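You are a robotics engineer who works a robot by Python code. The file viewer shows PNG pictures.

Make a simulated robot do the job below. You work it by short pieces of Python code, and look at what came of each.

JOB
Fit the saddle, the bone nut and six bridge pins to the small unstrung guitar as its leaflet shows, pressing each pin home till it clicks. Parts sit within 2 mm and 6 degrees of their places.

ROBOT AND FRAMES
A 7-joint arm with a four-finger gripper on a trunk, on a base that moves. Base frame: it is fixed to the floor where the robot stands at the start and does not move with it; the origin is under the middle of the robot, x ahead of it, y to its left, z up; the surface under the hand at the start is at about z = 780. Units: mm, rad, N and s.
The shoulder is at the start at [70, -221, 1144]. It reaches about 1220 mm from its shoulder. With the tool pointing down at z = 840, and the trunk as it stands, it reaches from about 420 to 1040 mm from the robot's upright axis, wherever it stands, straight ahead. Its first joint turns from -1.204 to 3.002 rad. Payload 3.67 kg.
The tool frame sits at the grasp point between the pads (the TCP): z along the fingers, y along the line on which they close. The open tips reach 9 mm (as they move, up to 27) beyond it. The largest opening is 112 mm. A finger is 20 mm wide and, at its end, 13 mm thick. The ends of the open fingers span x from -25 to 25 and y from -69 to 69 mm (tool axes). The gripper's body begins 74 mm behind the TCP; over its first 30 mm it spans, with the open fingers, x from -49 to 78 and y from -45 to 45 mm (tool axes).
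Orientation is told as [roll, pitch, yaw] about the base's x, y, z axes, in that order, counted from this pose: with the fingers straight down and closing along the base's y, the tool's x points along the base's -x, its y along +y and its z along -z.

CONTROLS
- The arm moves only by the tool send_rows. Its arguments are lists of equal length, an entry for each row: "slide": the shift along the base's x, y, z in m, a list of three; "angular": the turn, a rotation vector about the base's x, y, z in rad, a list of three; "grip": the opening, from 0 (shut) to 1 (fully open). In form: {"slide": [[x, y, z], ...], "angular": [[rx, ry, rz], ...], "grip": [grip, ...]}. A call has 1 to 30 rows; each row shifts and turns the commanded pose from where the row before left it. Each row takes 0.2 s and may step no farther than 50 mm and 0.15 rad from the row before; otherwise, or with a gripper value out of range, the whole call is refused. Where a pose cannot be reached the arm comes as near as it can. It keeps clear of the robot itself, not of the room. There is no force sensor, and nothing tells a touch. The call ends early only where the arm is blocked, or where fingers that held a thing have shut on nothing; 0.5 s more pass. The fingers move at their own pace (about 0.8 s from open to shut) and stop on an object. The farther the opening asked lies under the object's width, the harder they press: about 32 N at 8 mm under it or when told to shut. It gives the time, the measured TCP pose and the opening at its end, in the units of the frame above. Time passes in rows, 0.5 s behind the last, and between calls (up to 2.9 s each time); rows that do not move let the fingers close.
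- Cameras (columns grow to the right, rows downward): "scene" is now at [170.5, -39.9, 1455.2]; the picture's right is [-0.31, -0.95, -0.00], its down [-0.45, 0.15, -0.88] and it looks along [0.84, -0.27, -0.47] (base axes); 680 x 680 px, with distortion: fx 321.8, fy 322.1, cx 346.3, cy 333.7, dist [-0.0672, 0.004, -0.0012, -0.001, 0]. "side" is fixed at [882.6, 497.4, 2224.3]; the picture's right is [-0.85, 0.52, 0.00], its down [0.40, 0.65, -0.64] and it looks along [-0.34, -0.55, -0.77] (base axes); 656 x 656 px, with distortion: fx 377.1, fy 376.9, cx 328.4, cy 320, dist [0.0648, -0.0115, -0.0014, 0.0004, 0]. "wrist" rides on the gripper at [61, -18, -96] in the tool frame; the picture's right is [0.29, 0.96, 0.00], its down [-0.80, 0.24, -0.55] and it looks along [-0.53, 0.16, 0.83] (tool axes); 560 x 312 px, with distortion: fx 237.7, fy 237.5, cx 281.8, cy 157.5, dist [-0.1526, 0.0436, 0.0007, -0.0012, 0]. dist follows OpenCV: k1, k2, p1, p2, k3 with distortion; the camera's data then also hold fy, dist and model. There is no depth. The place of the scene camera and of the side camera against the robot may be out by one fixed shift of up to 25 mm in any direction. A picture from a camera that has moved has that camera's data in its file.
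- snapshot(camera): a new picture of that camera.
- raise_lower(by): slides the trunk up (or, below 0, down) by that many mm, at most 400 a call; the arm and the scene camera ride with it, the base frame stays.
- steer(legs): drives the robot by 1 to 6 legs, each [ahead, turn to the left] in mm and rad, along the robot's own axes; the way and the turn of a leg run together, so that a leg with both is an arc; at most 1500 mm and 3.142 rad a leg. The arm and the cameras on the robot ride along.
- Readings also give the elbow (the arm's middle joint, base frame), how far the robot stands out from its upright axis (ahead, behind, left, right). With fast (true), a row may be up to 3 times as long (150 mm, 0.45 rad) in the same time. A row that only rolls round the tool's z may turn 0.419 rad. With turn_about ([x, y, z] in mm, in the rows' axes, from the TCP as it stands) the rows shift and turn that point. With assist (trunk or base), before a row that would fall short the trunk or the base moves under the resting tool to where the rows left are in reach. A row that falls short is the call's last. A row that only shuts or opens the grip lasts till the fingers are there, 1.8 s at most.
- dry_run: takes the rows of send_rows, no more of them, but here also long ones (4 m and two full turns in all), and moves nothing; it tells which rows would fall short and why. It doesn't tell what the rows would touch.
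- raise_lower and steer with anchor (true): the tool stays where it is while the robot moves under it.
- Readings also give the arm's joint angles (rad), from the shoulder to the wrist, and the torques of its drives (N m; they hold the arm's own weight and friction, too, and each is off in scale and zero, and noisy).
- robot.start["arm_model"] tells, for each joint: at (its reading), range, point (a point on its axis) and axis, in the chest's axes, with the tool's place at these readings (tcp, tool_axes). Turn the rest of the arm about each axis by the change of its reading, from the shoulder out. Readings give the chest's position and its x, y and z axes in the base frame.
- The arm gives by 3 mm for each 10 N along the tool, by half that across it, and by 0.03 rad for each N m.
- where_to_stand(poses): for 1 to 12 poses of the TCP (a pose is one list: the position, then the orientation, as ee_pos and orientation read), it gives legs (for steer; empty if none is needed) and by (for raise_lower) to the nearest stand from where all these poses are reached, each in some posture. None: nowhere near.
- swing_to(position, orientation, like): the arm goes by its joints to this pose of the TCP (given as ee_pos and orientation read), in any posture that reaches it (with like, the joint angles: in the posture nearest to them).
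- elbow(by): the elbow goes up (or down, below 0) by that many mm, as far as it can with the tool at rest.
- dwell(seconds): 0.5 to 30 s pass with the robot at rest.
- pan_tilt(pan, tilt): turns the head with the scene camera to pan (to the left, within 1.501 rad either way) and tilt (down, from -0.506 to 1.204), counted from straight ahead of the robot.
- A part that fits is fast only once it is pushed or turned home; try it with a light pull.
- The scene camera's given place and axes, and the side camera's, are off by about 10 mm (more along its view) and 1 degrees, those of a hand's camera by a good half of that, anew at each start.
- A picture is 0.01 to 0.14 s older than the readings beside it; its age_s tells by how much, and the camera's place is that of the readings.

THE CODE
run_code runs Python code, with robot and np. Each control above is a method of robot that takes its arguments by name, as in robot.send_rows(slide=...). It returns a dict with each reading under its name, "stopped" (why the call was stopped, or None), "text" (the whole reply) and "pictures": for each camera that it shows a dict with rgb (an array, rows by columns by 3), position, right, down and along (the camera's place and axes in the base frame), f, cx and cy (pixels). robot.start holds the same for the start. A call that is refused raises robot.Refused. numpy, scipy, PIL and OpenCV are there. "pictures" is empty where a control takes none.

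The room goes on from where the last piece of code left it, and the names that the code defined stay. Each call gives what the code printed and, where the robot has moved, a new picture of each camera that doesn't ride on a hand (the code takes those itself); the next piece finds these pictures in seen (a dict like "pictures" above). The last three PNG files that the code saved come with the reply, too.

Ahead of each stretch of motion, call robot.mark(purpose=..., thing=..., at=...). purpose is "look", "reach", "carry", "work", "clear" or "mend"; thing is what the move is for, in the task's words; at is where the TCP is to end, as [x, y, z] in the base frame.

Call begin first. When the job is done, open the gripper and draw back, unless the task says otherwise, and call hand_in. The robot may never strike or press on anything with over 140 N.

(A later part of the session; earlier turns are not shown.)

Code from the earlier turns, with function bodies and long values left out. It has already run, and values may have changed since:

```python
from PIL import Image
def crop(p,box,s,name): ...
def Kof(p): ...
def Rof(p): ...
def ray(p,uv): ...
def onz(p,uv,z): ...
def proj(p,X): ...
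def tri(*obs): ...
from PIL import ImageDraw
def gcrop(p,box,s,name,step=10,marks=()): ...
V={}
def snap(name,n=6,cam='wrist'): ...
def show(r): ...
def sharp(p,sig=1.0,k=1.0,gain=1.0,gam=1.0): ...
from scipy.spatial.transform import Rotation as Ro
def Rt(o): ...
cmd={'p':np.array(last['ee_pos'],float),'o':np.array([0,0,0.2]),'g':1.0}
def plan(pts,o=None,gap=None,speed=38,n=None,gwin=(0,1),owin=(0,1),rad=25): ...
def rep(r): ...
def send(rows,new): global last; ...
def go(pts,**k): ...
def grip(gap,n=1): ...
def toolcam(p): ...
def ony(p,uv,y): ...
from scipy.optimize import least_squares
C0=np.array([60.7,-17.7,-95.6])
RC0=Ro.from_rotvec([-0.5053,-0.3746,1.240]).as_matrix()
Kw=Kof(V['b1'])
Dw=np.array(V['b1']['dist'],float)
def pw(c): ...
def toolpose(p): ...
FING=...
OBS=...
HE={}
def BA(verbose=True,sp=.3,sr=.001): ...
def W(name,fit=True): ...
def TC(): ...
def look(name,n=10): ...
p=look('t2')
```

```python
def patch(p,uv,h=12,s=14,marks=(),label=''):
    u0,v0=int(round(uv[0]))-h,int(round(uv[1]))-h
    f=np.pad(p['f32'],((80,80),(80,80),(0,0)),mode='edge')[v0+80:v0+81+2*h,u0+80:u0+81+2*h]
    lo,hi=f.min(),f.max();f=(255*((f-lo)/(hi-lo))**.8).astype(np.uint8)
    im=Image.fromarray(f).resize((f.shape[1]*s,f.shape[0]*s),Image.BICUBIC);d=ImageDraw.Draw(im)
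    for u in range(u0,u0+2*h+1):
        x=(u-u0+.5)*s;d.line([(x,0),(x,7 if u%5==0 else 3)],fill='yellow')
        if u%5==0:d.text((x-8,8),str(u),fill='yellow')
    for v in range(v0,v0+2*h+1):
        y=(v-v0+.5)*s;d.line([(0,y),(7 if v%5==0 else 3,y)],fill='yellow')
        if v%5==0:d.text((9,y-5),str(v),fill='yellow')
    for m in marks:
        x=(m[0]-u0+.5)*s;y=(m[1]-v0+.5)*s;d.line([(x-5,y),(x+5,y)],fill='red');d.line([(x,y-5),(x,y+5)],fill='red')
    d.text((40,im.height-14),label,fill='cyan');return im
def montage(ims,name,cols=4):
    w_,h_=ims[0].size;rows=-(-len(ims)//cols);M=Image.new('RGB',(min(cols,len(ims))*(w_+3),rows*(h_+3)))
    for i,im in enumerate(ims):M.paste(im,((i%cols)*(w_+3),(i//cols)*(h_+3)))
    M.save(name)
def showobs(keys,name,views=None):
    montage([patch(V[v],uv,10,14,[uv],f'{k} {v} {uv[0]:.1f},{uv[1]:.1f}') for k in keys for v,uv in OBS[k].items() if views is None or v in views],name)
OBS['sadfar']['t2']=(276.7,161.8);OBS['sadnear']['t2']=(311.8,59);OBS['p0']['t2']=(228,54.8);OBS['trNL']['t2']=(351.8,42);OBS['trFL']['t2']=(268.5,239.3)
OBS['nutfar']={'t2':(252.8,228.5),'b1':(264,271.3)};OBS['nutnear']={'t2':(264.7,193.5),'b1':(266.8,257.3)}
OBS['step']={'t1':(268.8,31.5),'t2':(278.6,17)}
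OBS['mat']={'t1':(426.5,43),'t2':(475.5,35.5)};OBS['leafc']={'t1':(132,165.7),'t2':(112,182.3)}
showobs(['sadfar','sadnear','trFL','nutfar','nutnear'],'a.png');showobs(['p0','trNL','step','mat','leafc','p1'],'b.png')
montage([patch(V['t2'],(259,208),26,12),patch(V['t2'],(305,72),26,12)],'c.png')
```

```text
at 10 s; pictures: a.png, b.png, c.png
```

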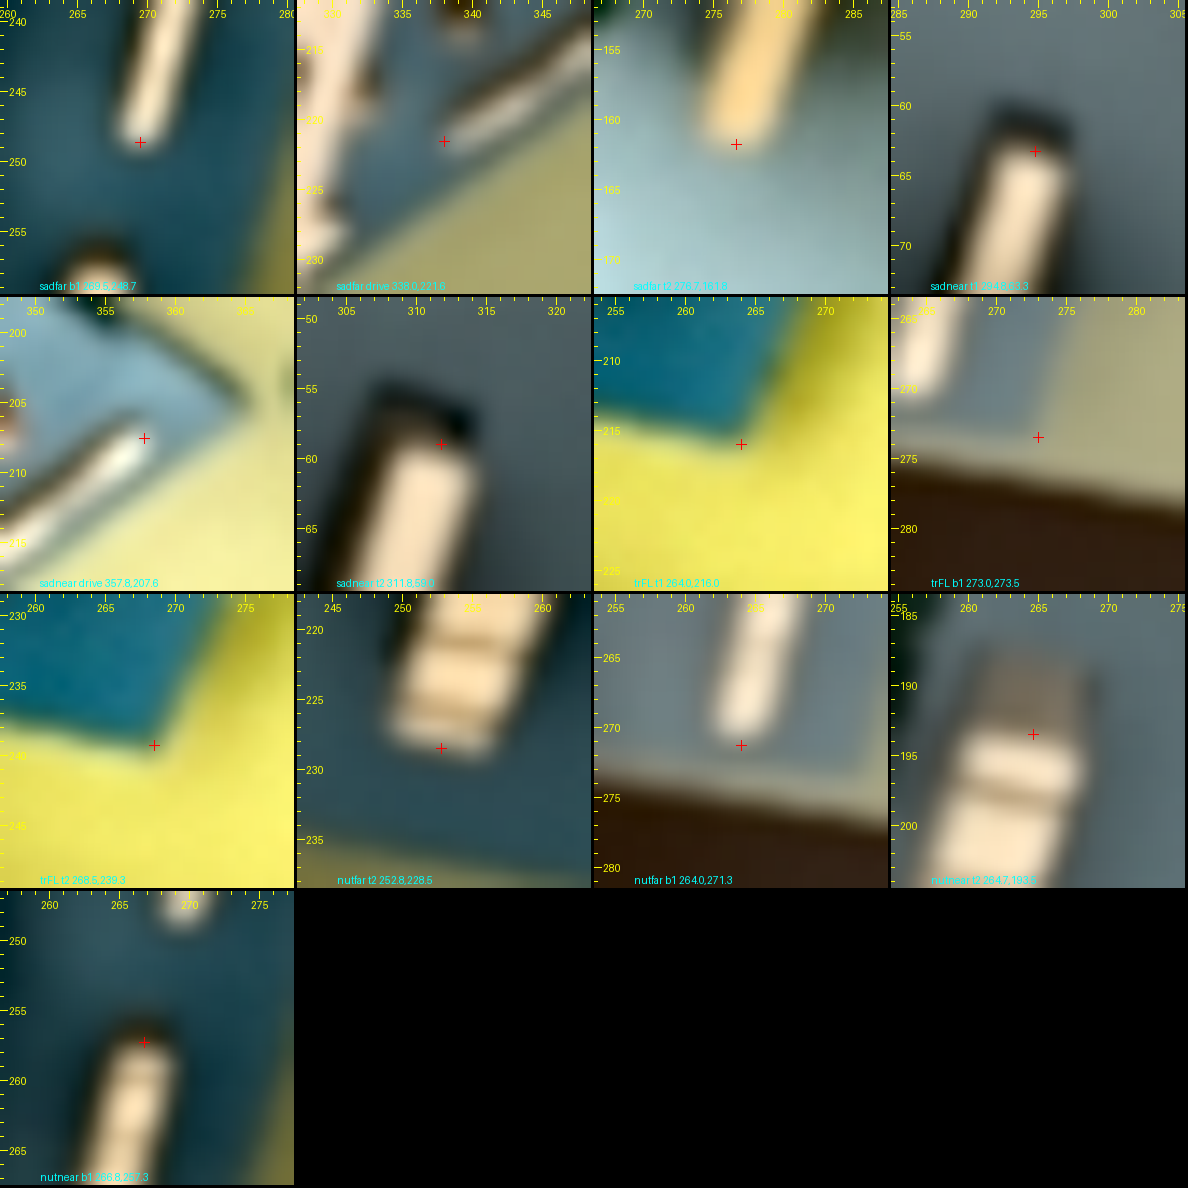

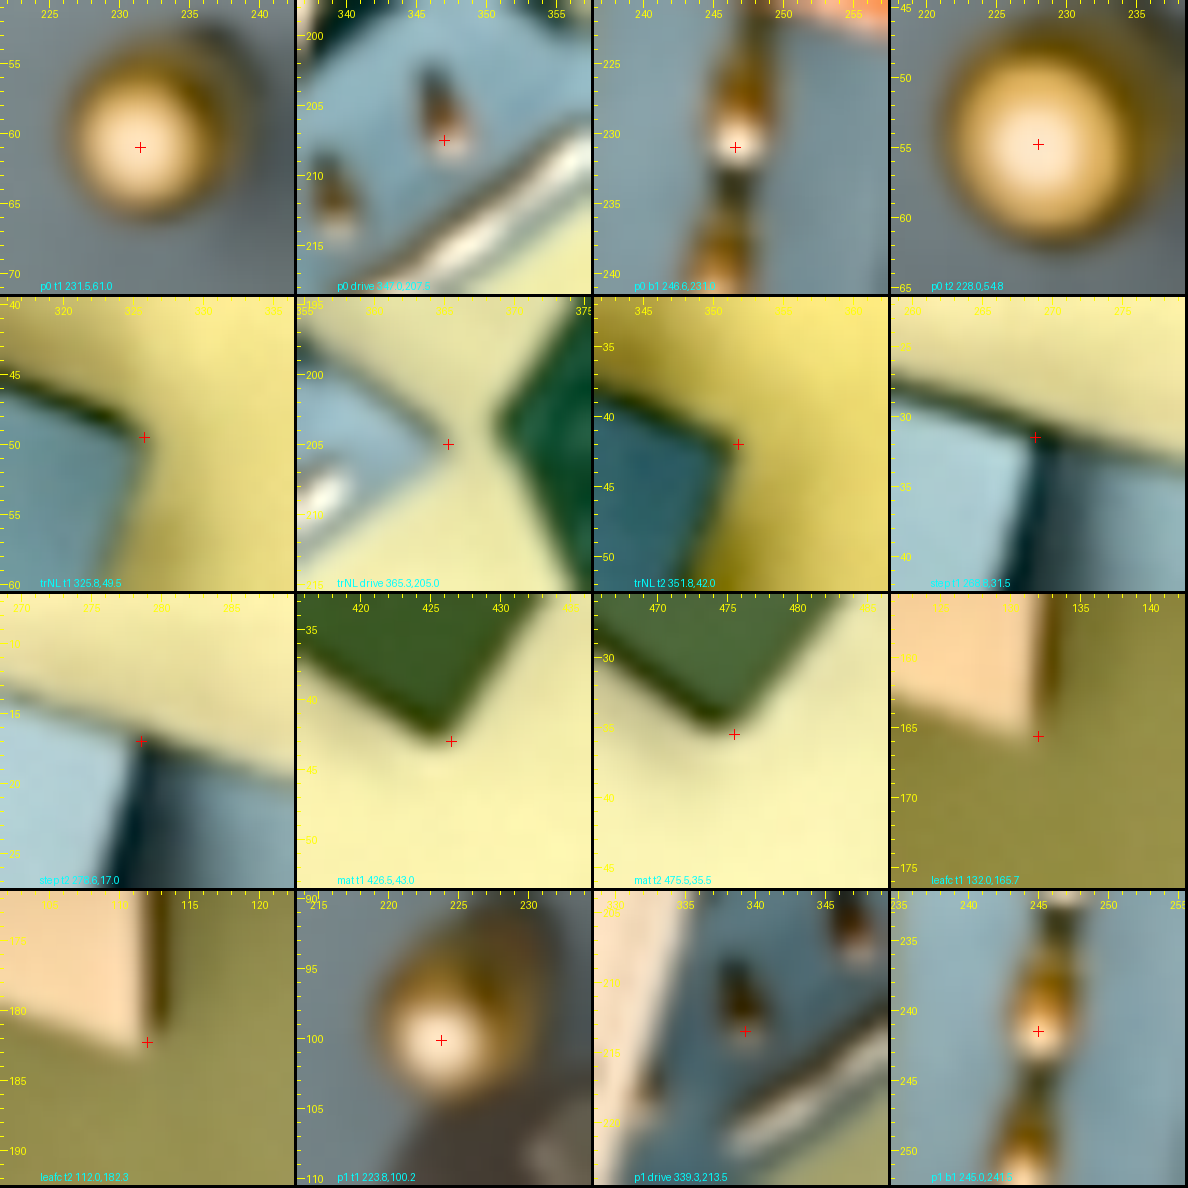

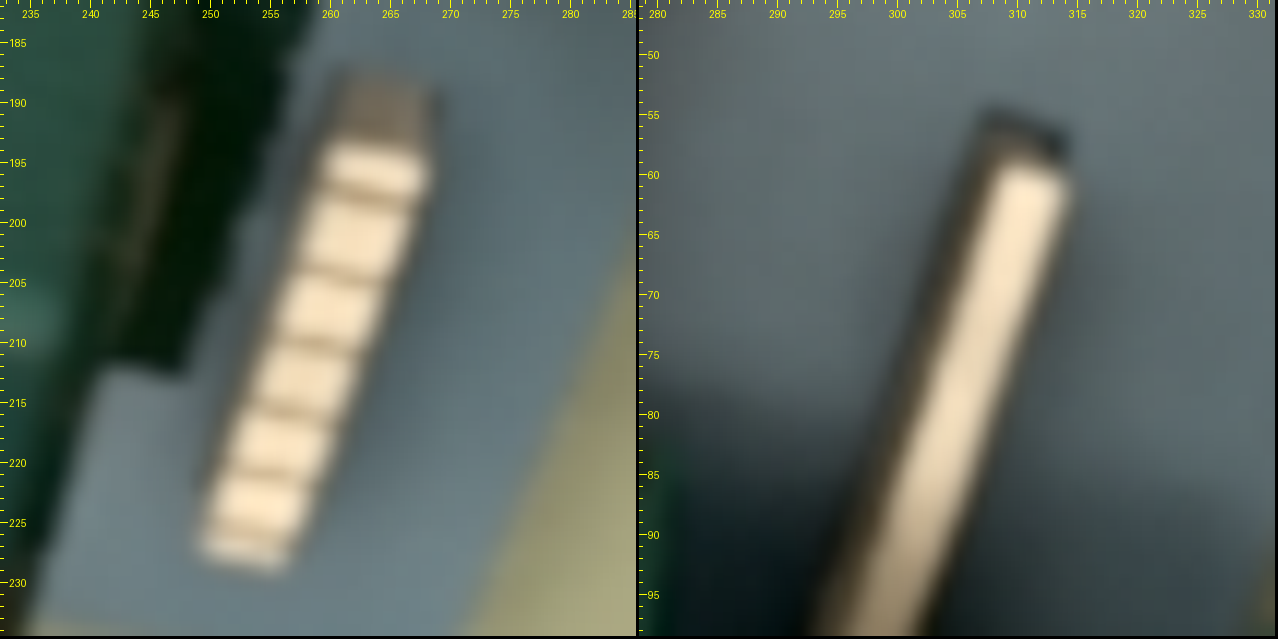

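```python
OBS['sadfar'].update(t2=(276.5,161.8),b1=(269.3,248.7),drive=(338.2,222.0))
OBS['sadnear'].update(t1=(294.7,63.1),t2=(311.7,59.6),drive=(357.9,207.7))
OBS['trFL'].update(t1=(264.2,216.1),b1=(272.6,273.5),t2=(268.6,239.9))
OBS['nutfar'].update(t2=(252.7,228.4),b1=(263.8,270.7));OBS['nutnear'].update(t2=(264.2,194.0),b1=(266.7,257.5))
OBS['p0'].update(t1=(231.3,60.9),drive=(347.4,208.0),b1=(246.6,230.9),t2=(227.9,55.0))
OBS['p1'].update(t1=(223.8,100.3),drive=(339.4,213.7),b1=(244.9,242.0))
OBS['trNL'].update(t1=(326.1,49.6),t2=(351.9,42.2),drive=(365.0,205.1))
OBS['step'].update(t1=(268.9,31.8),t2=(278.7,16.8));OBS['mat']={'t1':(425.9,43.3),'t2':(474.7,35.7)};OBS['leafc']={'t1':(131.6,166.1),'t2':(111.8,183.0)}
BA()
t2=W('t2');print(t2['tp'])
X=HE['X'];d=X['sadfar']-X['sadnear'];print(np.linalg.norm(d),np.arctan2(d[1],d[0]));d=X['trFL']-X['trNL'];print(np.linalg.norm(d),np.arctan2(d[1],d[0]));d=X['nutfar']-X['nutnear'];print(np.linalg.norm(d),np.arctan2(d[1],d[0]))
for dz in (0,3,5,7,9): print(dz,proj(t2,X['nutnear']-[0,0,dz]),proj(t2,X['sadnear']-[0,0,dz]))
```

```text
cost 10.7 C [ 57.19 -23.13 -93.56] [0.38 0.29 0.84] rot mrad [2.87 5.83 4.37] [2.22 2.52 1.33] a,b,d [24.85  5.17  0.51] ztip {112: 8.96, 44.3: 26.41, 26.4: 26.95}
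h0 [770.1  -81.99 876.59] [0.52 0.45 1.95]
h1 [781.02 -85.41 875.96] [0.53 0.45 1.94]
sadfar [1112.07 -102.23  793.09] [1.49 0.44 2.28]
sadnear [1040.87  -89.2   794.09] [0.62 0.47 2.86]
p0 [1039.58 -131.59  814.  ] [0.49 0.42 1.57]
p1 [1067.67 -136.9   812.81] [0.78 0.52 1.75]
trNR [1014.94 -145.4   793.32] [0.55 0.69 2.34]
trNL [1029.68  -66.02  783.55] [0.52 0.78 2.86]
trFL [1214.58 -100.64  781.39] [4.16 0.51 3.61]
brNT [760.78 -68.83 873.95] [0.54 0.49 2.16]
nutfar [1187.11 -116.44  791.14] [5.74 0.66 4.79]
nutnear [1148.65 -108.88  786.89] [3.13 0.5  3.47]
step [1021.09 -109.57  796.08] [0.54 0.38 7.4 ]
mat [1012.84   15.04  776.79] [0.51 2.3  3.29]
leafc [1161.28 -246.67  778.41] [4.76 4.55 5.5 ]
  res ('F', 44.3, -1) [-0.03  0.79]
  res ('trNR', 'drive') [ 0.79 -0.4 ]
b1 [-0.19  0.08  0.02] [0.09 0.07 0.19]
drive [ 0.07  0.04 -0.05] [ 0.04  0.09 -0.2 ]
t1 [-0.18 -0.32 -0.  ] [-0.27  0.17 -0.15]
t2 [0.32 0.17 0.03] [ 0.06 -0.17  0.17]
[1078.5   -95.85  837.27]
72.38646013000074 -0.18106342104523943
188.13372134056033 -0.18509356896255388
39.426851129568746 -0.19415288385073956
0 [[264.17 193.99]] [[311.82  59.46]]
3 [[264.4  191.53]] [[311.25  58.49]]
5 [[264.55 189.93]] [[310.87  57.86]]
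7 [[264.7  188.35]] [[310.51  57.25]]
9 [[264.84 186.79]] [[310.15  56.66]]
at 10 s; pictures: none, as the robot has not moved
```

```python
gcrop(sharp(V['start'],gam=.8),(170,70,390,290),5,'a.png')
gcrop(sharp(V['drive'],gam=.8),(160,0,400,240),5,'b.png')
gcrop(sharp(V['b1'],gam=.8),(0,130,180,312),6,'c.png')
```

```text
at 10 s; pictures: a.png, b.png, c.png
```

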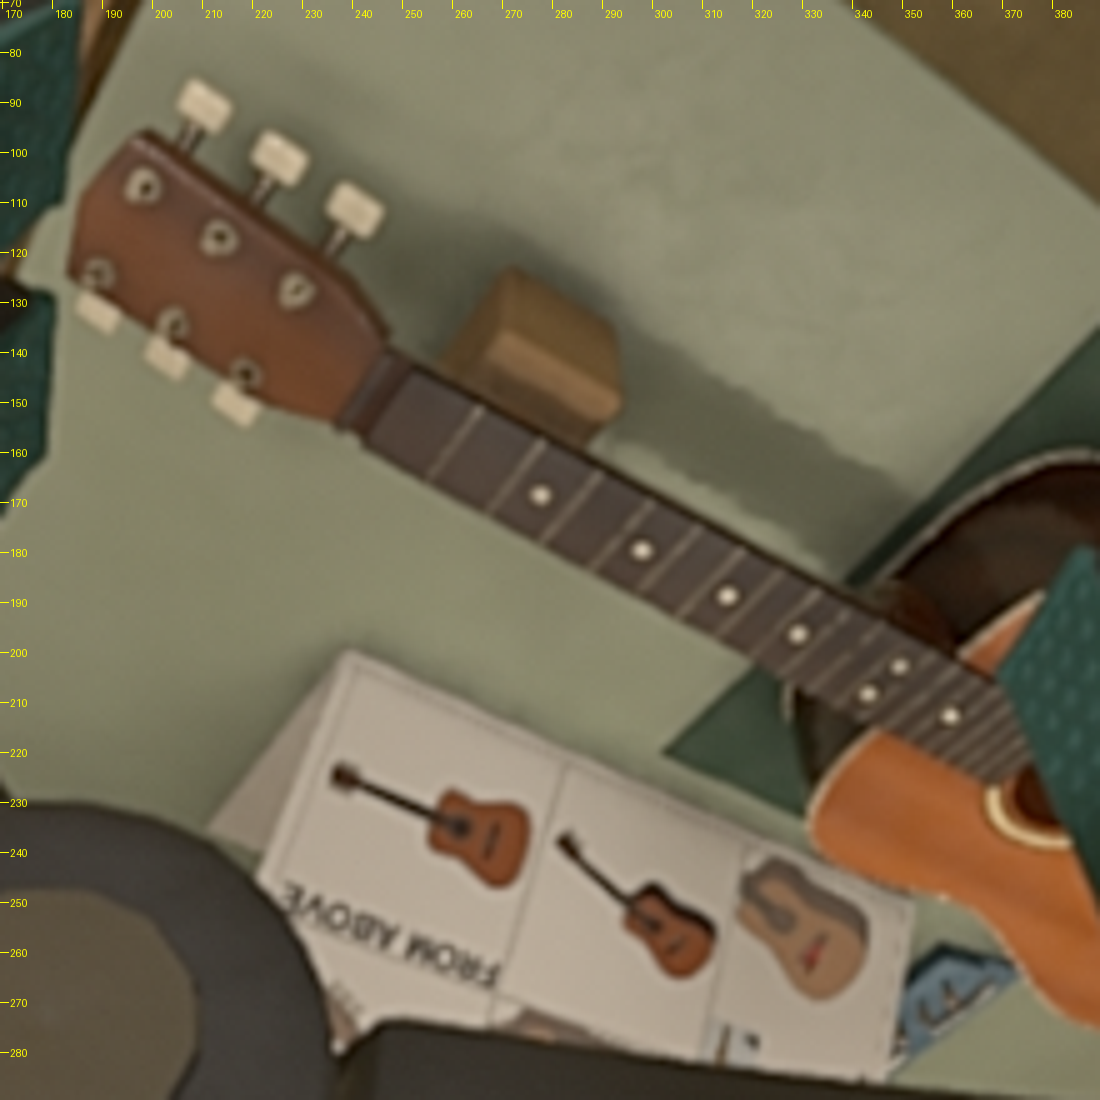

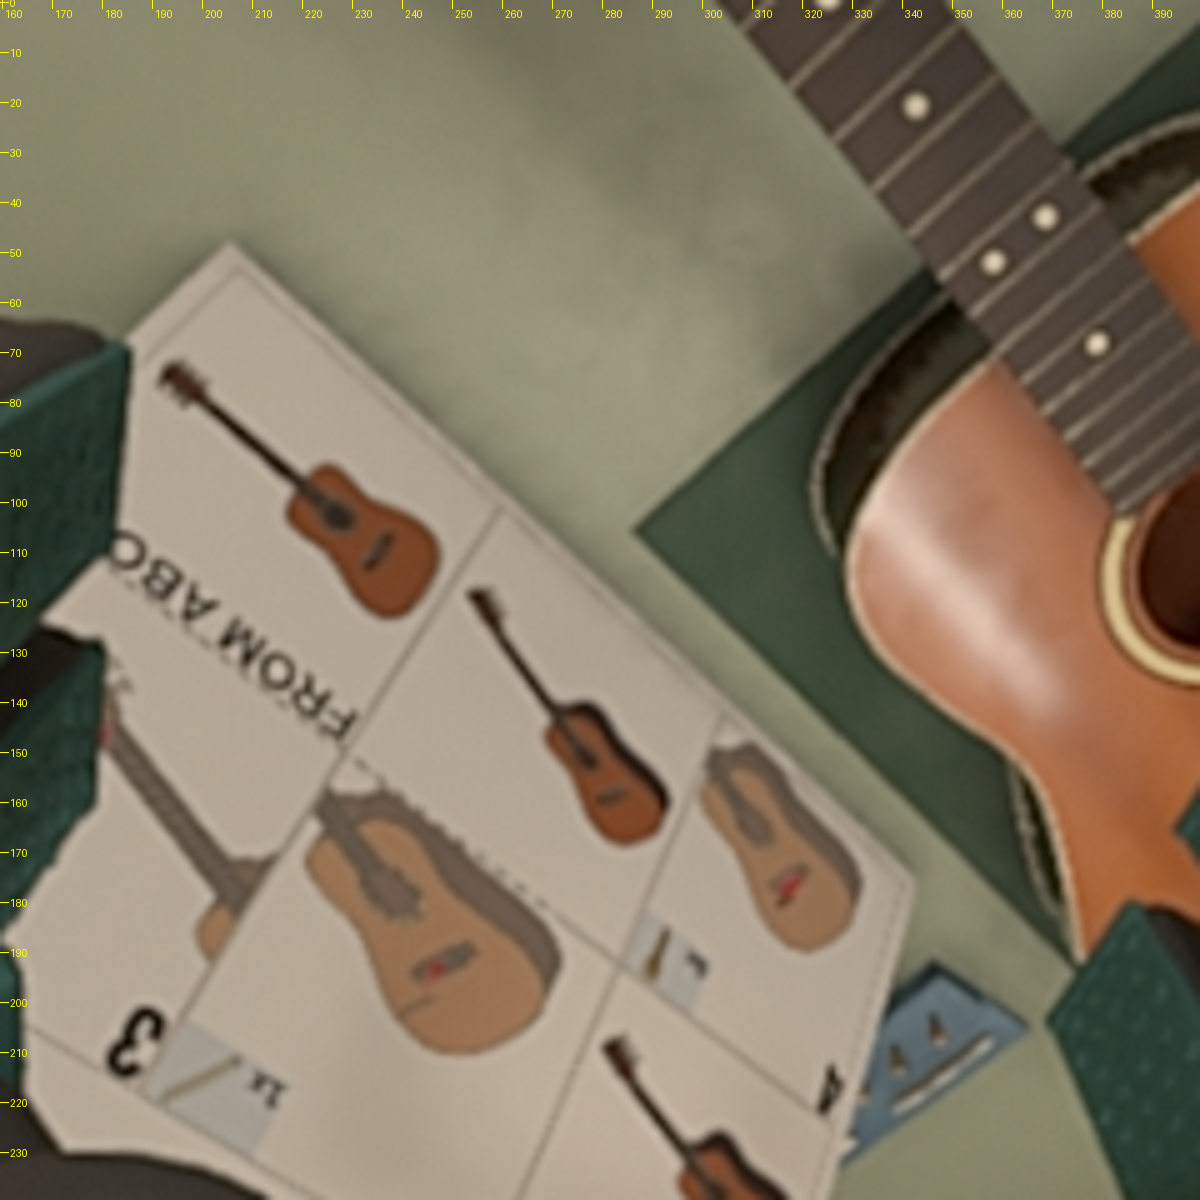

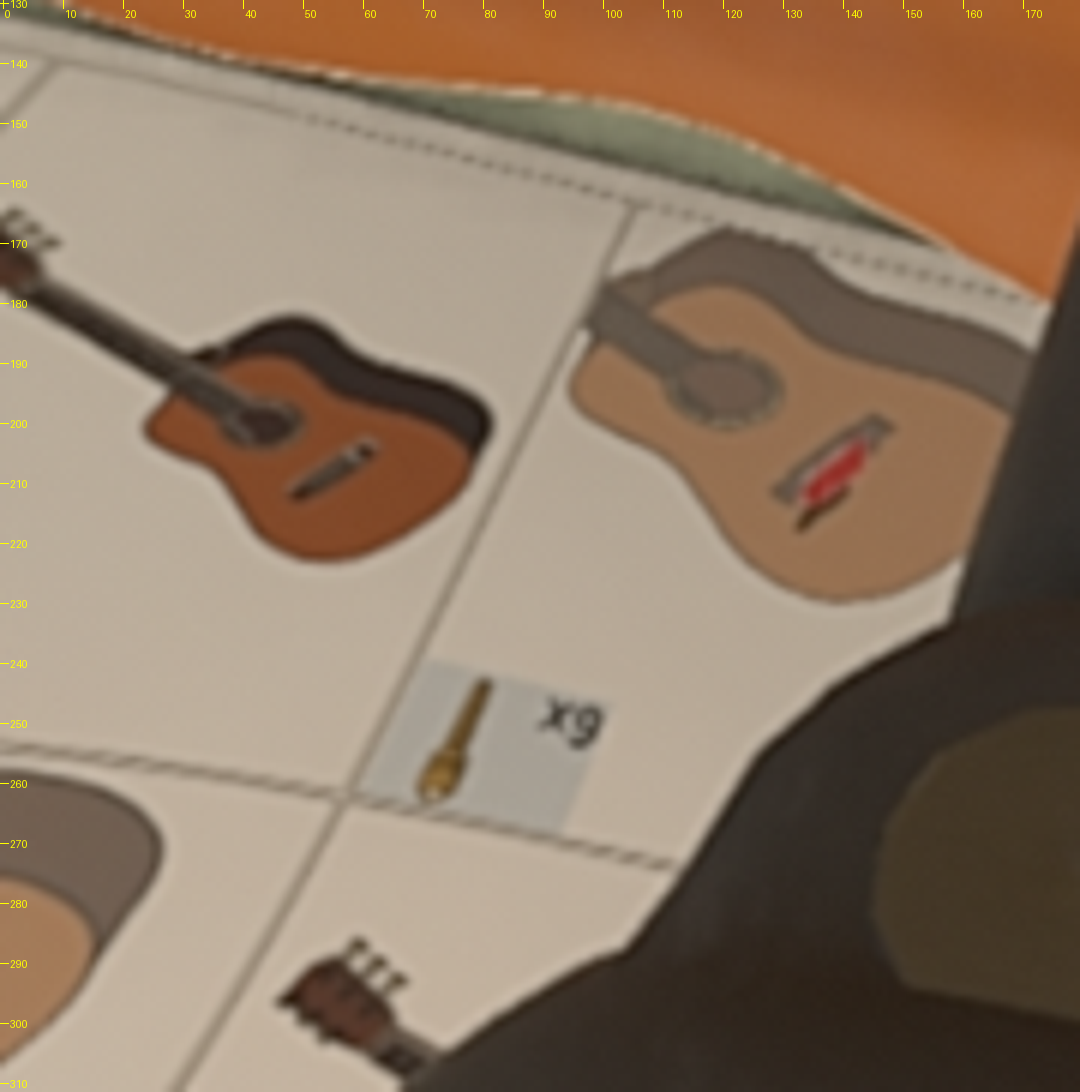

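```python
LEVEL=[];CONS=[]
def BA(verbose=True,sp=.3,sr=.001,only=None):
    views=sorted({v for o in OBS.values() for v in o}); lv={k for g in LEVEL for k in g}
    names=[k for k in OBS if len(OBS[k])>1 or k in lv]; gaps=list(FING)
    TP={v:toolpose(V[v]) for v in views}
    def init(k):
        if k in HE['X']: return HE['X'][k]
        for g in LEVEL:
            if k in g and g[0] in HE['X']:
                v,uv=next(iter(OBS[k].items()));return onz(W(v),uv[:2],HE['X'][g[0]][2])
        if len(OBS[k])==1:
            v,uv=next(iter(OBS[k].items()));return onz(W(v),uv[:2],870)
        return tri(*[(W(v),uv[:2]) for v,uv in OBS[k].items()])[0]
    x0=np.r_[HE['C']-C0,np.zeros(3),24,5.5,0,[9 if g>100 else 24 for g in gaps],np.zeros(6*len(views)),np.ravel([init(k) for k in names])]
    ng=len(gaps);iv=9+ng;ix=iv+6*len(views)
    O=[(j,views.index(v),uv[0],uv[1],uv[2] if len(uv)>2 else .35) for j,k in enumerate(names) for v,uv in OBS[k].items()];O=np.array(O);oj=O[:,0].astype(int);ov=O[:,1].astype(int)
    Tp=np.array([TP[v][0] for v in views]);TR=np.array([TP[v][1] for v in views])
    sig=np.array([[sp]*3+[sr]*3 if v!='start' else [1.5,1.5,.5,.002,.002,.003] for v in views])
    def res(x,det=False):
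        C=C0+x[:3];RC=Ro.from_rotvec(x[3:6]).as_matrix()@RC0;a,b,dl=x[6:9]
        r=[x[:3]/5,x[3:6]/.01,[(a-24.8)/.5,(b-5.2)/.5,dl/.7,(x[9]-9)/.5]];D=[]
        for i,g in enumerate(gaps):
            for s,uvs in FING[g].items():
                pts=np.array([[xx,s*(g/2+dl),x[9+i]] for xx in (a,b,-b,-a)][:len(uvs)])
                e=pw((pts-C)@RC)-np.array(uvs);r.append(e.ravel()/.5);D.append((('F',g,s),e.ravel()))
        dv=x[iv:ix].reshape(-1,6);r.append((dv/sig).ravel())
        R=Ro.from_rotvec(dv[:,3:]).as_matrix()@TR;cc=Tp+dv[:,:3]+R@C;cR=R@RC
        X=x[ix:].reshape(-1,3);e=pw(np.einsum('ni,nij->nj',X[oj]-cc[ov],cR[ov]))-O[:,2:4];r.append((e/O[:,4:5]).ravel())
        Xd=dict(zip(names,X))
        for g in LEVEL:r.append([(Xd[k][2]-Xd[g[0]][2])/.1 for k in g[1:]])
        for c in CONS:r.append(np.atleast_1d(c(Xd)))
        if det: return D+[((names[j],views[v]),ee) for j,v,ee in zip(oj,ov,e)],{v:(cc[i],cR[i]) for i,v in enumerate(views)}
        return np.concatenate(r)
    s=least_squares(res,x0,x_scale='jac',loss='soft_l1',f_scale=2);x=s.x
    sg=np.sqrt(np.diag(np.linalg.pinv(s.jac.T@s.jac)))
    D,cam=res(x,True)
    HE.update(C=C0+x[:3],RC=Ro.from_rotvec(x[3:6]).as_matrix()@RC0,X={k:x[ix+3*j:ix+3*j+3] for j,k in enumerate(names)},cam=cam,dv=dict(zip(views,x[iv:ix].reshape(-1,6))))
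    print('cost',round(s.cost,1),'C',HE['C'],sg[:3],'rot mrad',x[3:6]*1e3,sg[3:6]*1e3,'a,b,d',x[6:9],'ztip',dict(zip(gaps,np.round(x[9:iv],2).tolist())))
    for j,k in enumerate(names):
        if only is None or any(k.startswith(o) for o in only):print(k,HE['X'][k],sg[ix+3*j:ix+3*j+3])
    for n,e in D:
        if np.abs(e).max()>(.6 if verbose else 1.):print('  res',n,e)
    if verbose:
        for v in views:print(v,HE['dv'][v][:3],HE['dv'][v][3:]*1e3)
OBS.update(d9={'start':(329.2,196.4),'drive':(342.8,20.7)},d12a={'start':(349.5,202.8),'drive':(368.7,43.0)},d12b={'start':(343.2,208.2),'drive':(358.3,52.0)},d15={'start':(359.6,212.7),'drive':(378.9,68.3)},
 d3={'start':(277.7,168.6)},d5={'start':(297.9,179.6)},d7={'start':(315.1,188.7)},
 mat2={'start':(301.6,219.8),'drive':(286,105.4)},lBR={'start':(239.2,198.9,.5),'drive':(205.6,47.5,.5)},
 lx={'drive':(283.5,191.6),'b1':(57.0,262.4)},lT1={'drive':(304.3,142.4,.5),'b1':(105.3,163.4,.5),'start':(318.8,238.4,.6)},lT2={'drive':(259.8,101.3,.5),'b1':(8.8,139.4,.5),'start':(282.6,221.9,.5)},
 lred={'drive':(317.6,177.0),'b1':(138.8,208.2),'start':(332.6,261.2)})
LEVEL+= [['trNL','trFL'],['sadnear','sadfar'],['p0','p1'],['nutnear','nutfar'],['h0','h1','brNT'],['trNR','step'],['mat','mat2'],['d9','d12a','d12b','d15','d3','d5','d7']]
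BA()
t2=W('t2');print(t2['tp'])
X=HE['X']
for a,b in (('sadnear','sadfar'),('trNL','trFL'),('nutnear','nutfar'),('p0','p1'),('d3','d15')): d=X[b]-X[a];print(a,np.linalg.norm(d),np.arctan2(d[1],d[0]))
```

```text
cost 23.3 C [ 57.15 -23.14 -93.57] [0.31 0.24 0.64] rot mrad [2.7  6.26 4.58] [1.75 1.93 1.11] a,b,d [24.85  5.17  0.51] ztip {112: 8.98, 44.3: 26.43, 26.4: 26.98}
h0 [770.06 -81.93 875.69] [0.44 0.38 1.28]
h1 [780.97 -85.37 875.69] [0.44 0.37 1.28]
sadfar [1111.96 -102.24  793.26] [1.02 0.36 1.56]
sadnear [1041.04  -89.11  793.26] [0.44 0.35 1.56]
p0 [1039.72 -131.71  813.41] [0.41 0.33 1.11]
p1 [1067.34 -136.81  813.4 ] [0.54 0.39 1.11]
trNR [1014.85 -145.37  793.43] [0.45 0.52 1.68]
trNL [1029.78  -65.79  782.65] [0.42 0.56 1.87]
trFL [1212.94 -100.7   782.65] [2.05 0.42 1.87]
brNT [760.75 -68.91 875.68] [0.45 0.4  1.29]
nutfar [1191.03 -116.67  788.03] [2.87 0.48 2.49]
nutnear [1147.57 -108.86  788.03] [2.22 0.4  2.49]
step [1021.21 -109.63  793.43] [0.4  0.3  1.68]
mat [1012.88   14.98  776.9 ] [0.44 1.41 1.98]
leafc [1160.97 -246.41  778.67] [3.55 3.4  4.12]
d9 [ 696.74 -406.98  873.43] [0.68 0.73 1.44]
d12a [ 702.59 -355.43  873.43] [0.66 0.84 1.44]
d12b [ 721.58 -361.63  873.43] [0.68 0.82 1.44]
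d15 [ 724.94 -317.98  873.43] [0.67 0.94 1.44]
d3 [ 657.16 -532.41  873.43] [1.23 0.97 1.44]
d5 [ 672.02 -485.98  873.43] [1.21 0.99 1.44]
d7 [ 684.94 -443.89  873.43] [1.2  1.04 1.44]
mat2 [ 882.43 -397.78  776.9 ] [1.24 0.91 1.98]
lBR [ 847.37 -587.06  782.04] [1.65 1.11 3.21]
lx [ 997.72 -343.23  902.88] [0.72 0.66 1.  ]
lT1 [ 935.15 -323.58  790.1 ] [0.91 0.92 1.33]
lT2 [ 894.85 -451.55  789.23] [0.81 0.97 1.24]
lred [ 978.11 -266.25  831.74] [0.8  0.66 1.11]
  res ('F', 44.3, -1) [-0.05  0.8 ]
  res ('trNR', 'drive') [ 0.8  -0.32]
  res ('brNT', 'drive') [0.08 0.82]
b1 [-0.27  0.1   0.07] [ 0.26 -0.25  0.17]
drive [ 0.1   0.08 -0.07] [ 0.07  0.24 -0.19]
start [-0.17 -0.62 -0.06] [-1.17  0.83 -1.04]
t1 [-0.18 -0.36 -0.01] [-0.27  0.24 -0.33]
t2 [0.39 0.16 0.03] [ 0.04 -0.3   0.36]
[1078.56  -95.86  837.27]
sadnear 72.12916125877193 -0.1831659995227437
trNL 186.45110535799324 -0.18832290901718934
nutnear 44.1636620675681 -0.17788153020369546
p0 28.088375608779803 -0.18272540513545907
d3 224.8809320384412 1.2646357035364635
at 10 s; pictures: none, as the robot has not moved
```

```python
robot.mark(purpose='reach',thing='saddle',at=[1076.2,-95.5,813])
go([[1076.2,-95.4,812.8]],o=[0,0,-0.182],gap=14,speed=10)
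p=look('t3'); crop(p,(0,0,560,312),2,'a.png')
t3=W('t3')
ks=['sadnear','sadfar','p0','trNL','trFL','nutnear','nutfar','step','mat','leafc']
montage([patch(p,proj(t3,X[k])[0],10,14,[proj(t3,X[k])[0]],k+str(proj(t3,X[k])[0])) for k in ks],'b.png')
```

```text
t 10.8 stop None ee [1077.1, -97.0, 814.9] [-0.001, 0.0, -0.18] gap 13.8 | cmd [1076.2  -95.4  812.8] err [ 0.9 -1.6  2.1] tq [34.06, -2.34, -4.19, -15.02, -0.02, 0.21, -0.34]
t3 campose tcp [1078.33  -95.91  814.47] -cmd [ 2.13 -0.51  1.67] rot mrad [-2.23  1.83 -0.27]
at 11 s; pictures: scene, side, a.png, b.png
```

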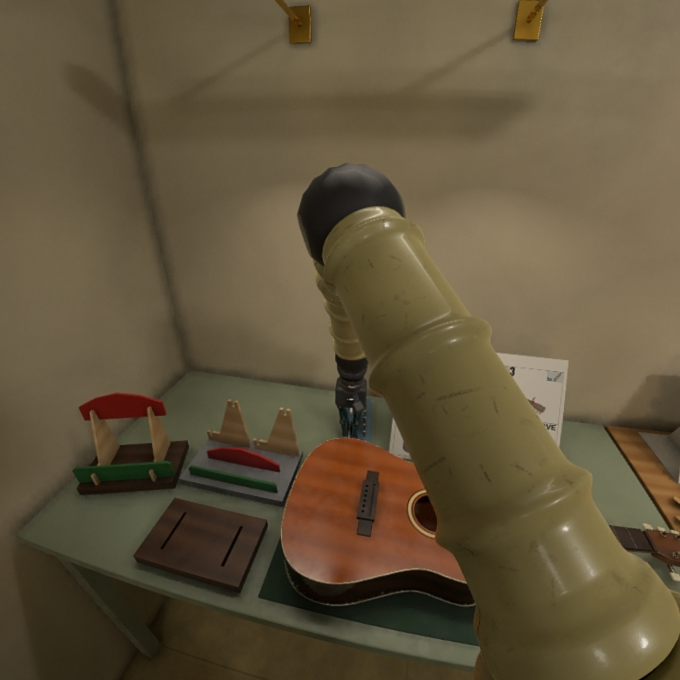

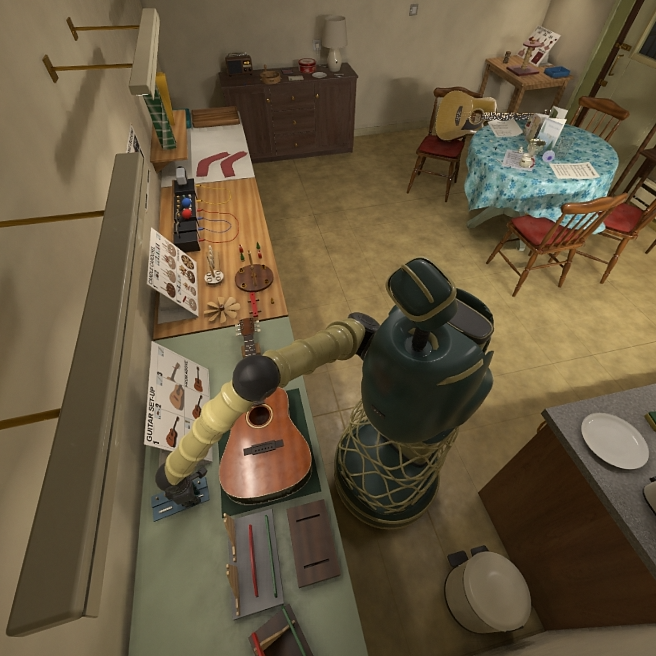

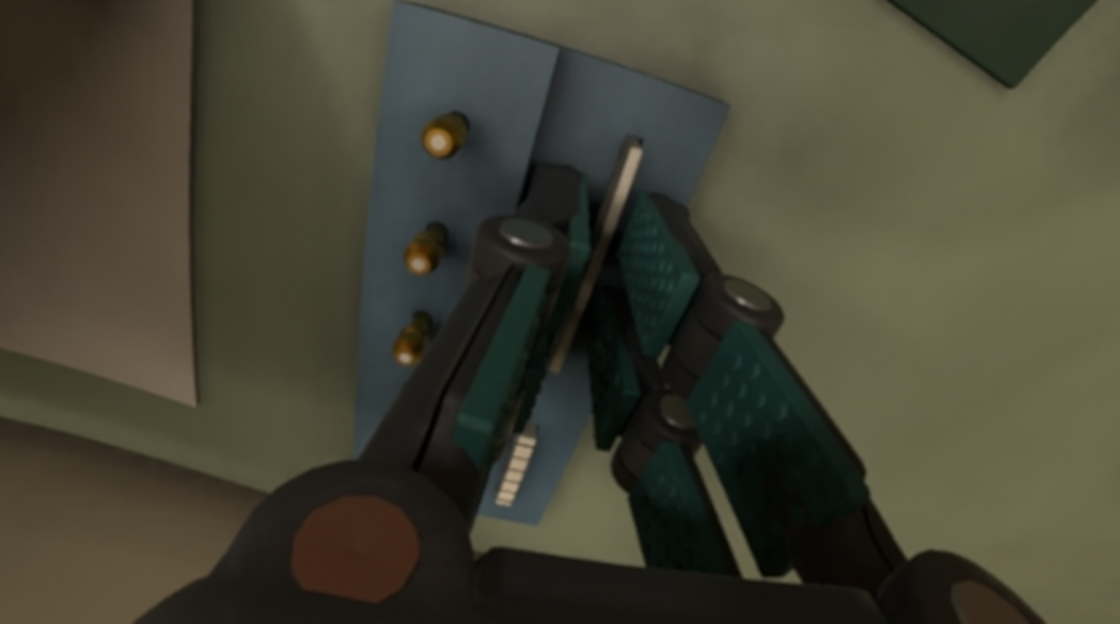

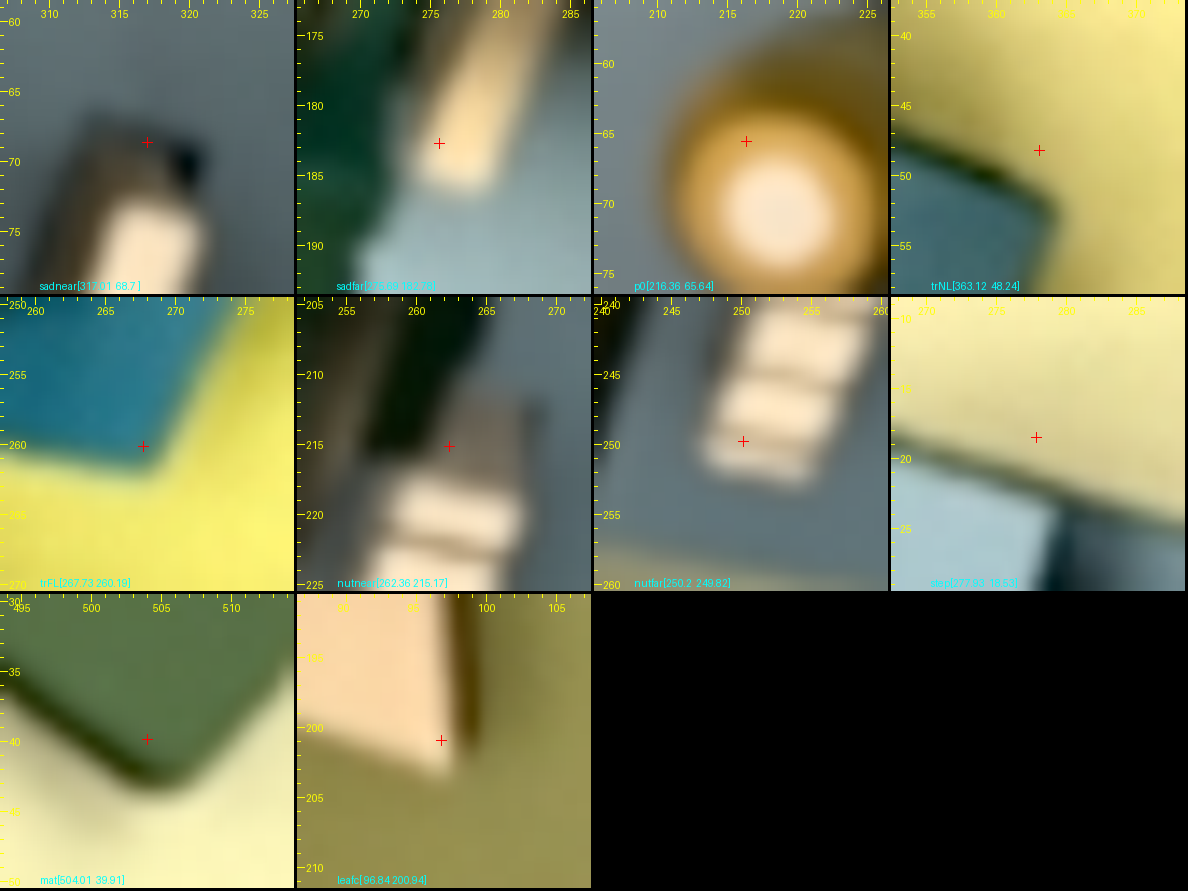

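```python
def campose(p):
    R=Rof(p)@RC0.T; return np.array(p['position'])-R@C0,R
V['b1'].update(cmd=np.array([825,-72.2,944.7]),cmdo=[0,0,-.3]);V['t1'].update(cmd=np.array([1068,-89.2,879.7]),cmdo=[0,0,-.18])
V['t2'].update(cmd=np.array([1077.6,-95.7,836.5]),cmdo=[0,0,-.18]);V['t3'].update(cmd=np.array([1076.2,-95.6,813.3]),cmdo=[0,0,-.182])
cmd['p']=cmd['p']+np.array([0,-.2,.5])
def toolpose(p):
    t,R=campose(p);ts=[t,p['ee']];Rs=[R,Rt(p['ori'])]
    if 'cmd' in p and not p.get('contact'): ts.append(p['cmd']);Rs.append(Rt(p['cmdo']))
    return np.mean(ts,0),Ro.from_matrix(Rs).mean().as_matrix()
def look(name,n=10,contact=False):
    p=snap(name,n=n);t,R=campose(p);print(name,'campose-cmd',t-cmd['p'],'rot mrad',Ro.from_matrix(R@Rt(cmd['o']).T).as_rotvec()*1e3);p.update(cmd=cmd['p'].copy(),cmdo=cmd['o'].copy(),contact=contact);return p
for k,uv in dict(sadnear=(318.1,73.2),sadfar=(276.3,186.0),p0=(218.7,70.6),trNL=(364.7,52.2),trFL=(268.4,262.4),nutnear=(263.1,217.9),nutfar=(251.0,252.2),step=(279.5,23.6),mat=(505.3,44.2),leafc=(97.6,203.7)).items(): OBS[k]['t3']=uv
OBS['p1']['t3']=(209,130.8);OBS['p2']={'t3':(202.8,176.8),'b1':(243.6,251.9)};LEVEL[2].append('p2')
BA(sp=.5,sr=.0015,only=['sad','nut','tr','p','h','mat','step'])
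for v in('b1','t1','t2','t3'):
    q=W(v);print(v,q['tp'],'cam',campose(V[v])[0]-q['tp'],'ee',q['ee']-q['tp'],'cmd',q['cmd']-q['tp'])
showobs(['p1','p2','p0'],'a.png')
gcrop(sharp(V['t3'],gam=.6),(255,55,375,230),7,'c.png',step=5)
```

```text
cost 28.6 C [ 57.3  -23.24 -93.47] [0.32 0.28 0.64] rot mrad [2.12 4.82 3.96] [1.98 2.03 1.24] a,b,d [24.85  5.17  0.51] ztip {112: 8.98, 44.3: 26.41, 26.4: 26.96}
h0 [769.96 -81.35 875.16] [0.52 0.51 1.39]
h1 [780.92 -84.81 875.16] [0.52 0.5  1.39]
sadfar [1112.64 -101.98  793.25] [1.03 0.37 1.45]
sadnear [1041.46  -88.86  793.26] [0.49 0.38 1.45]
p0 [1040.11 -131.4   813.2 ] [0.46 0.35 1.08]
p1 [1067.45 -136.42  813.19] [0.59 0.38 1.08]
trNR [1015.27 -145.08  793.14] [0.5  0.53 1.65]
trNL [1030.03  -65.6   783.3 ] [0.47 0.58 1.69]
trFL [1213.38 -100.17  783.3 ] [2.02 0.45 1.69]
nutfar [1192.   -116.19  788.27] [2.65 0.46 2.14]
nutnear [1148.23 -108.48  788.26] [2.03 0.4  2.14]
step [1021.7  -109.38  793.14] [0.44 0.33 1.66]
mat [1013.18   14.36  778.42] [0.49 1.32 1.71]
mat2 [ 882.01 -398.15  778.42] [1.17 0.89 1.71]
p2 [1094.09 -141.24  813.19] [0.78 0.44 1.08]
  res ('F', 44.3, -1) [-0.02  0.77]
  res ('trNR', 'drive') [ 0.71 -0.32]
  res ('brNT', 'drive') [0.13 0.77]
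b1 [-0.43  0.36  0.31] [ 0.28 -1.26  1.28]
drive [ 0.16  0.13 -0.15] [ 0.06  0.71 -1.  ]
start [-0.07 -0.57 -0.1 ] [-1.19  1.11 -0.65]
t1 [-0.11 -0.32 -0.24] [-0.02 -0.   -0.46]
t2 [0.9  0.19 0.57] [ 0.07 -0.58  0.03]
t3 [-0.33 -0.3  -0.32] [-0.41  0.69  0.55]
b1 [824.73 -71.71 944.65] cam [ 0.44 -0.59 -0.44] ee [ 0.57  0.01 -0.55] cmd [ 0.27 -0.49  0.05]
t1 [1067.63  -89.41  879.14] cam [0.1  0.15 0.01] ee [-0.13  0.61  0.16] cmd [0.37 0.21 0.56]
t2 [1078.83  -95.58  837.55] cam [-0.65 -0.44 -0.31] ee [-0.83 -0.02 -0.35] cmd [-1.23 -0.12 -1.05]
t3 [1076.88  -96.47  813.91] cam [1.45 0.56 0.56] ee [ 0.22 -0.53  0.99] cmd [-0.68  0.87 -0.61]
at 11 s; pictures: a.png, c.png
```

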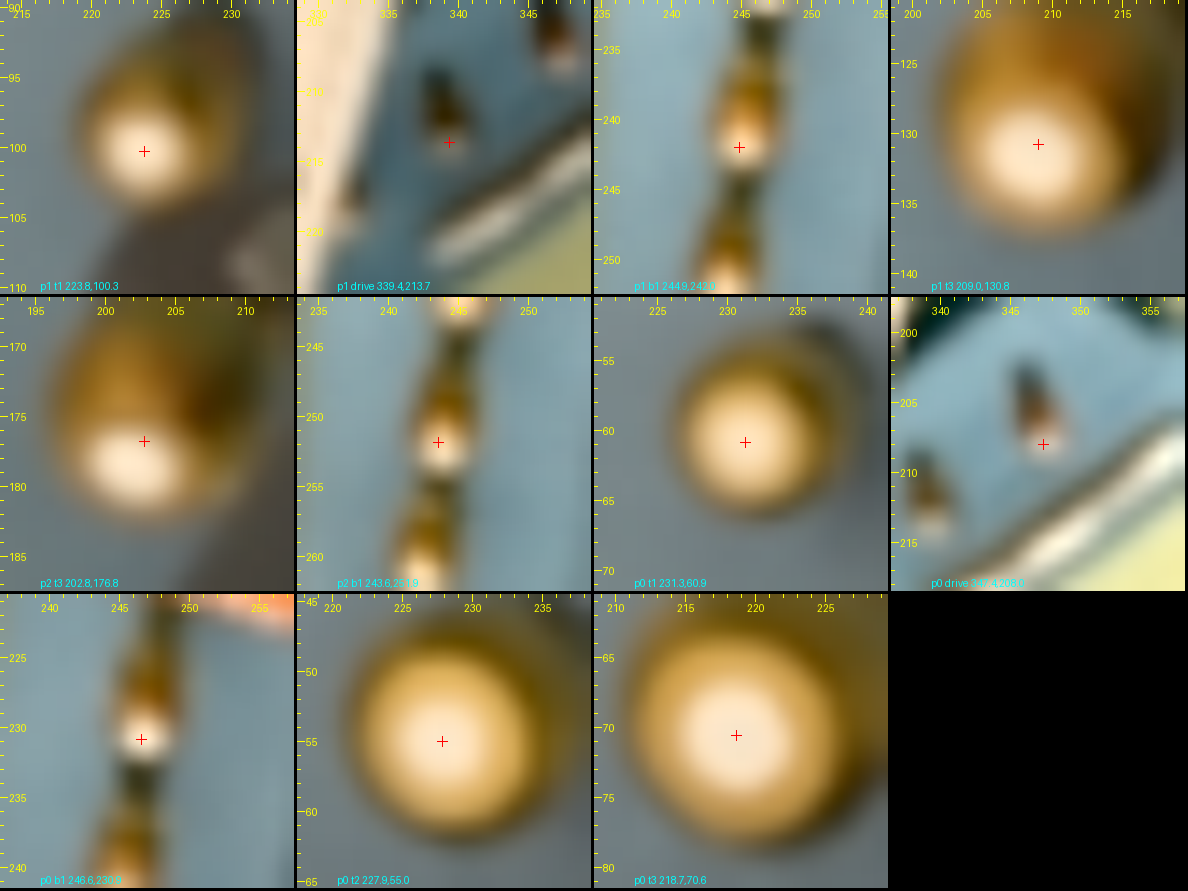

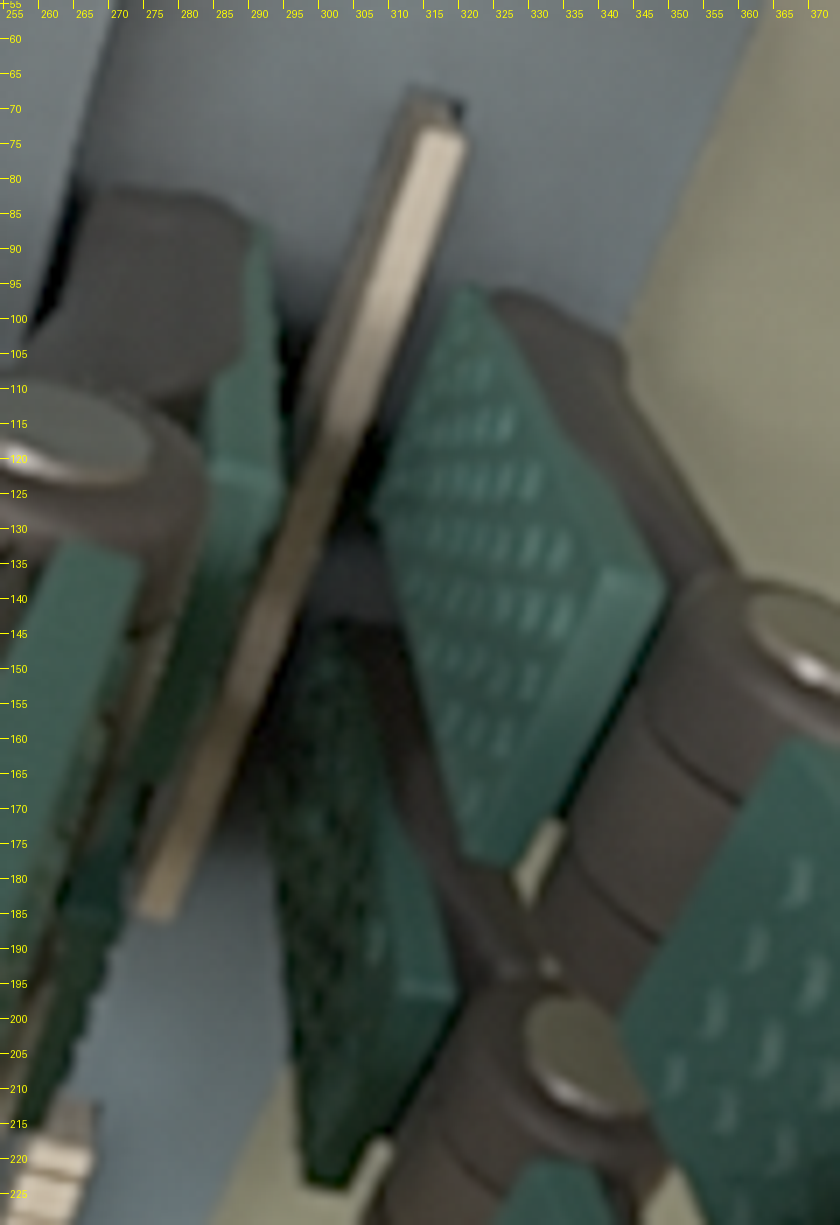

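```python
OBS['p1']['t3']=(208.6,132.0);OBS['p2']['t3']=(201.9,178.5);OBS['p2']['b1']=(243.7,252.2)
def close(d=(0,0,0),gap=0):
    d=np.array(d,float)
    if np.linalg.norm(d)>0: rows=dict(slide=[(d/1000).tolist(),[0,0,0]],angular=[[0,0,0]]*2,grip=[cmd['g'],gap/112])
    else: rows=dict(slide=[[0,0,0]],angular=[[0,0,0]],grip=[gap/112])
    return send(rows,dict(p=cmd['p']+d,g=gap/112))
close((0.15,0.8,0))
p=look('t4',contact=True); crop(p,(0,0,560,312),2,'a.png')
gcrop(sharp(p,gam=.6),(255,55,375,230),7,'c.png',step=5)
```

```text
t 11.7 stop None ee [1077.0, -93.7, 812.3] [-0.001, 0.0, -0.18] gap 3.2 | cmd [1076.35  -94.8   813.3 ] err [ 0.65  1.1  -1.  ] tq [35.78, -1.91, -4.8, -14.28, -0.21, 0.11, -0.31]
t4 campose-cmd [ 0.76 -0.53 -0.24] rot mrad [-2.19  1.94  0.88]
at 12 s; pictures: scene, side, a.png, c.png
```

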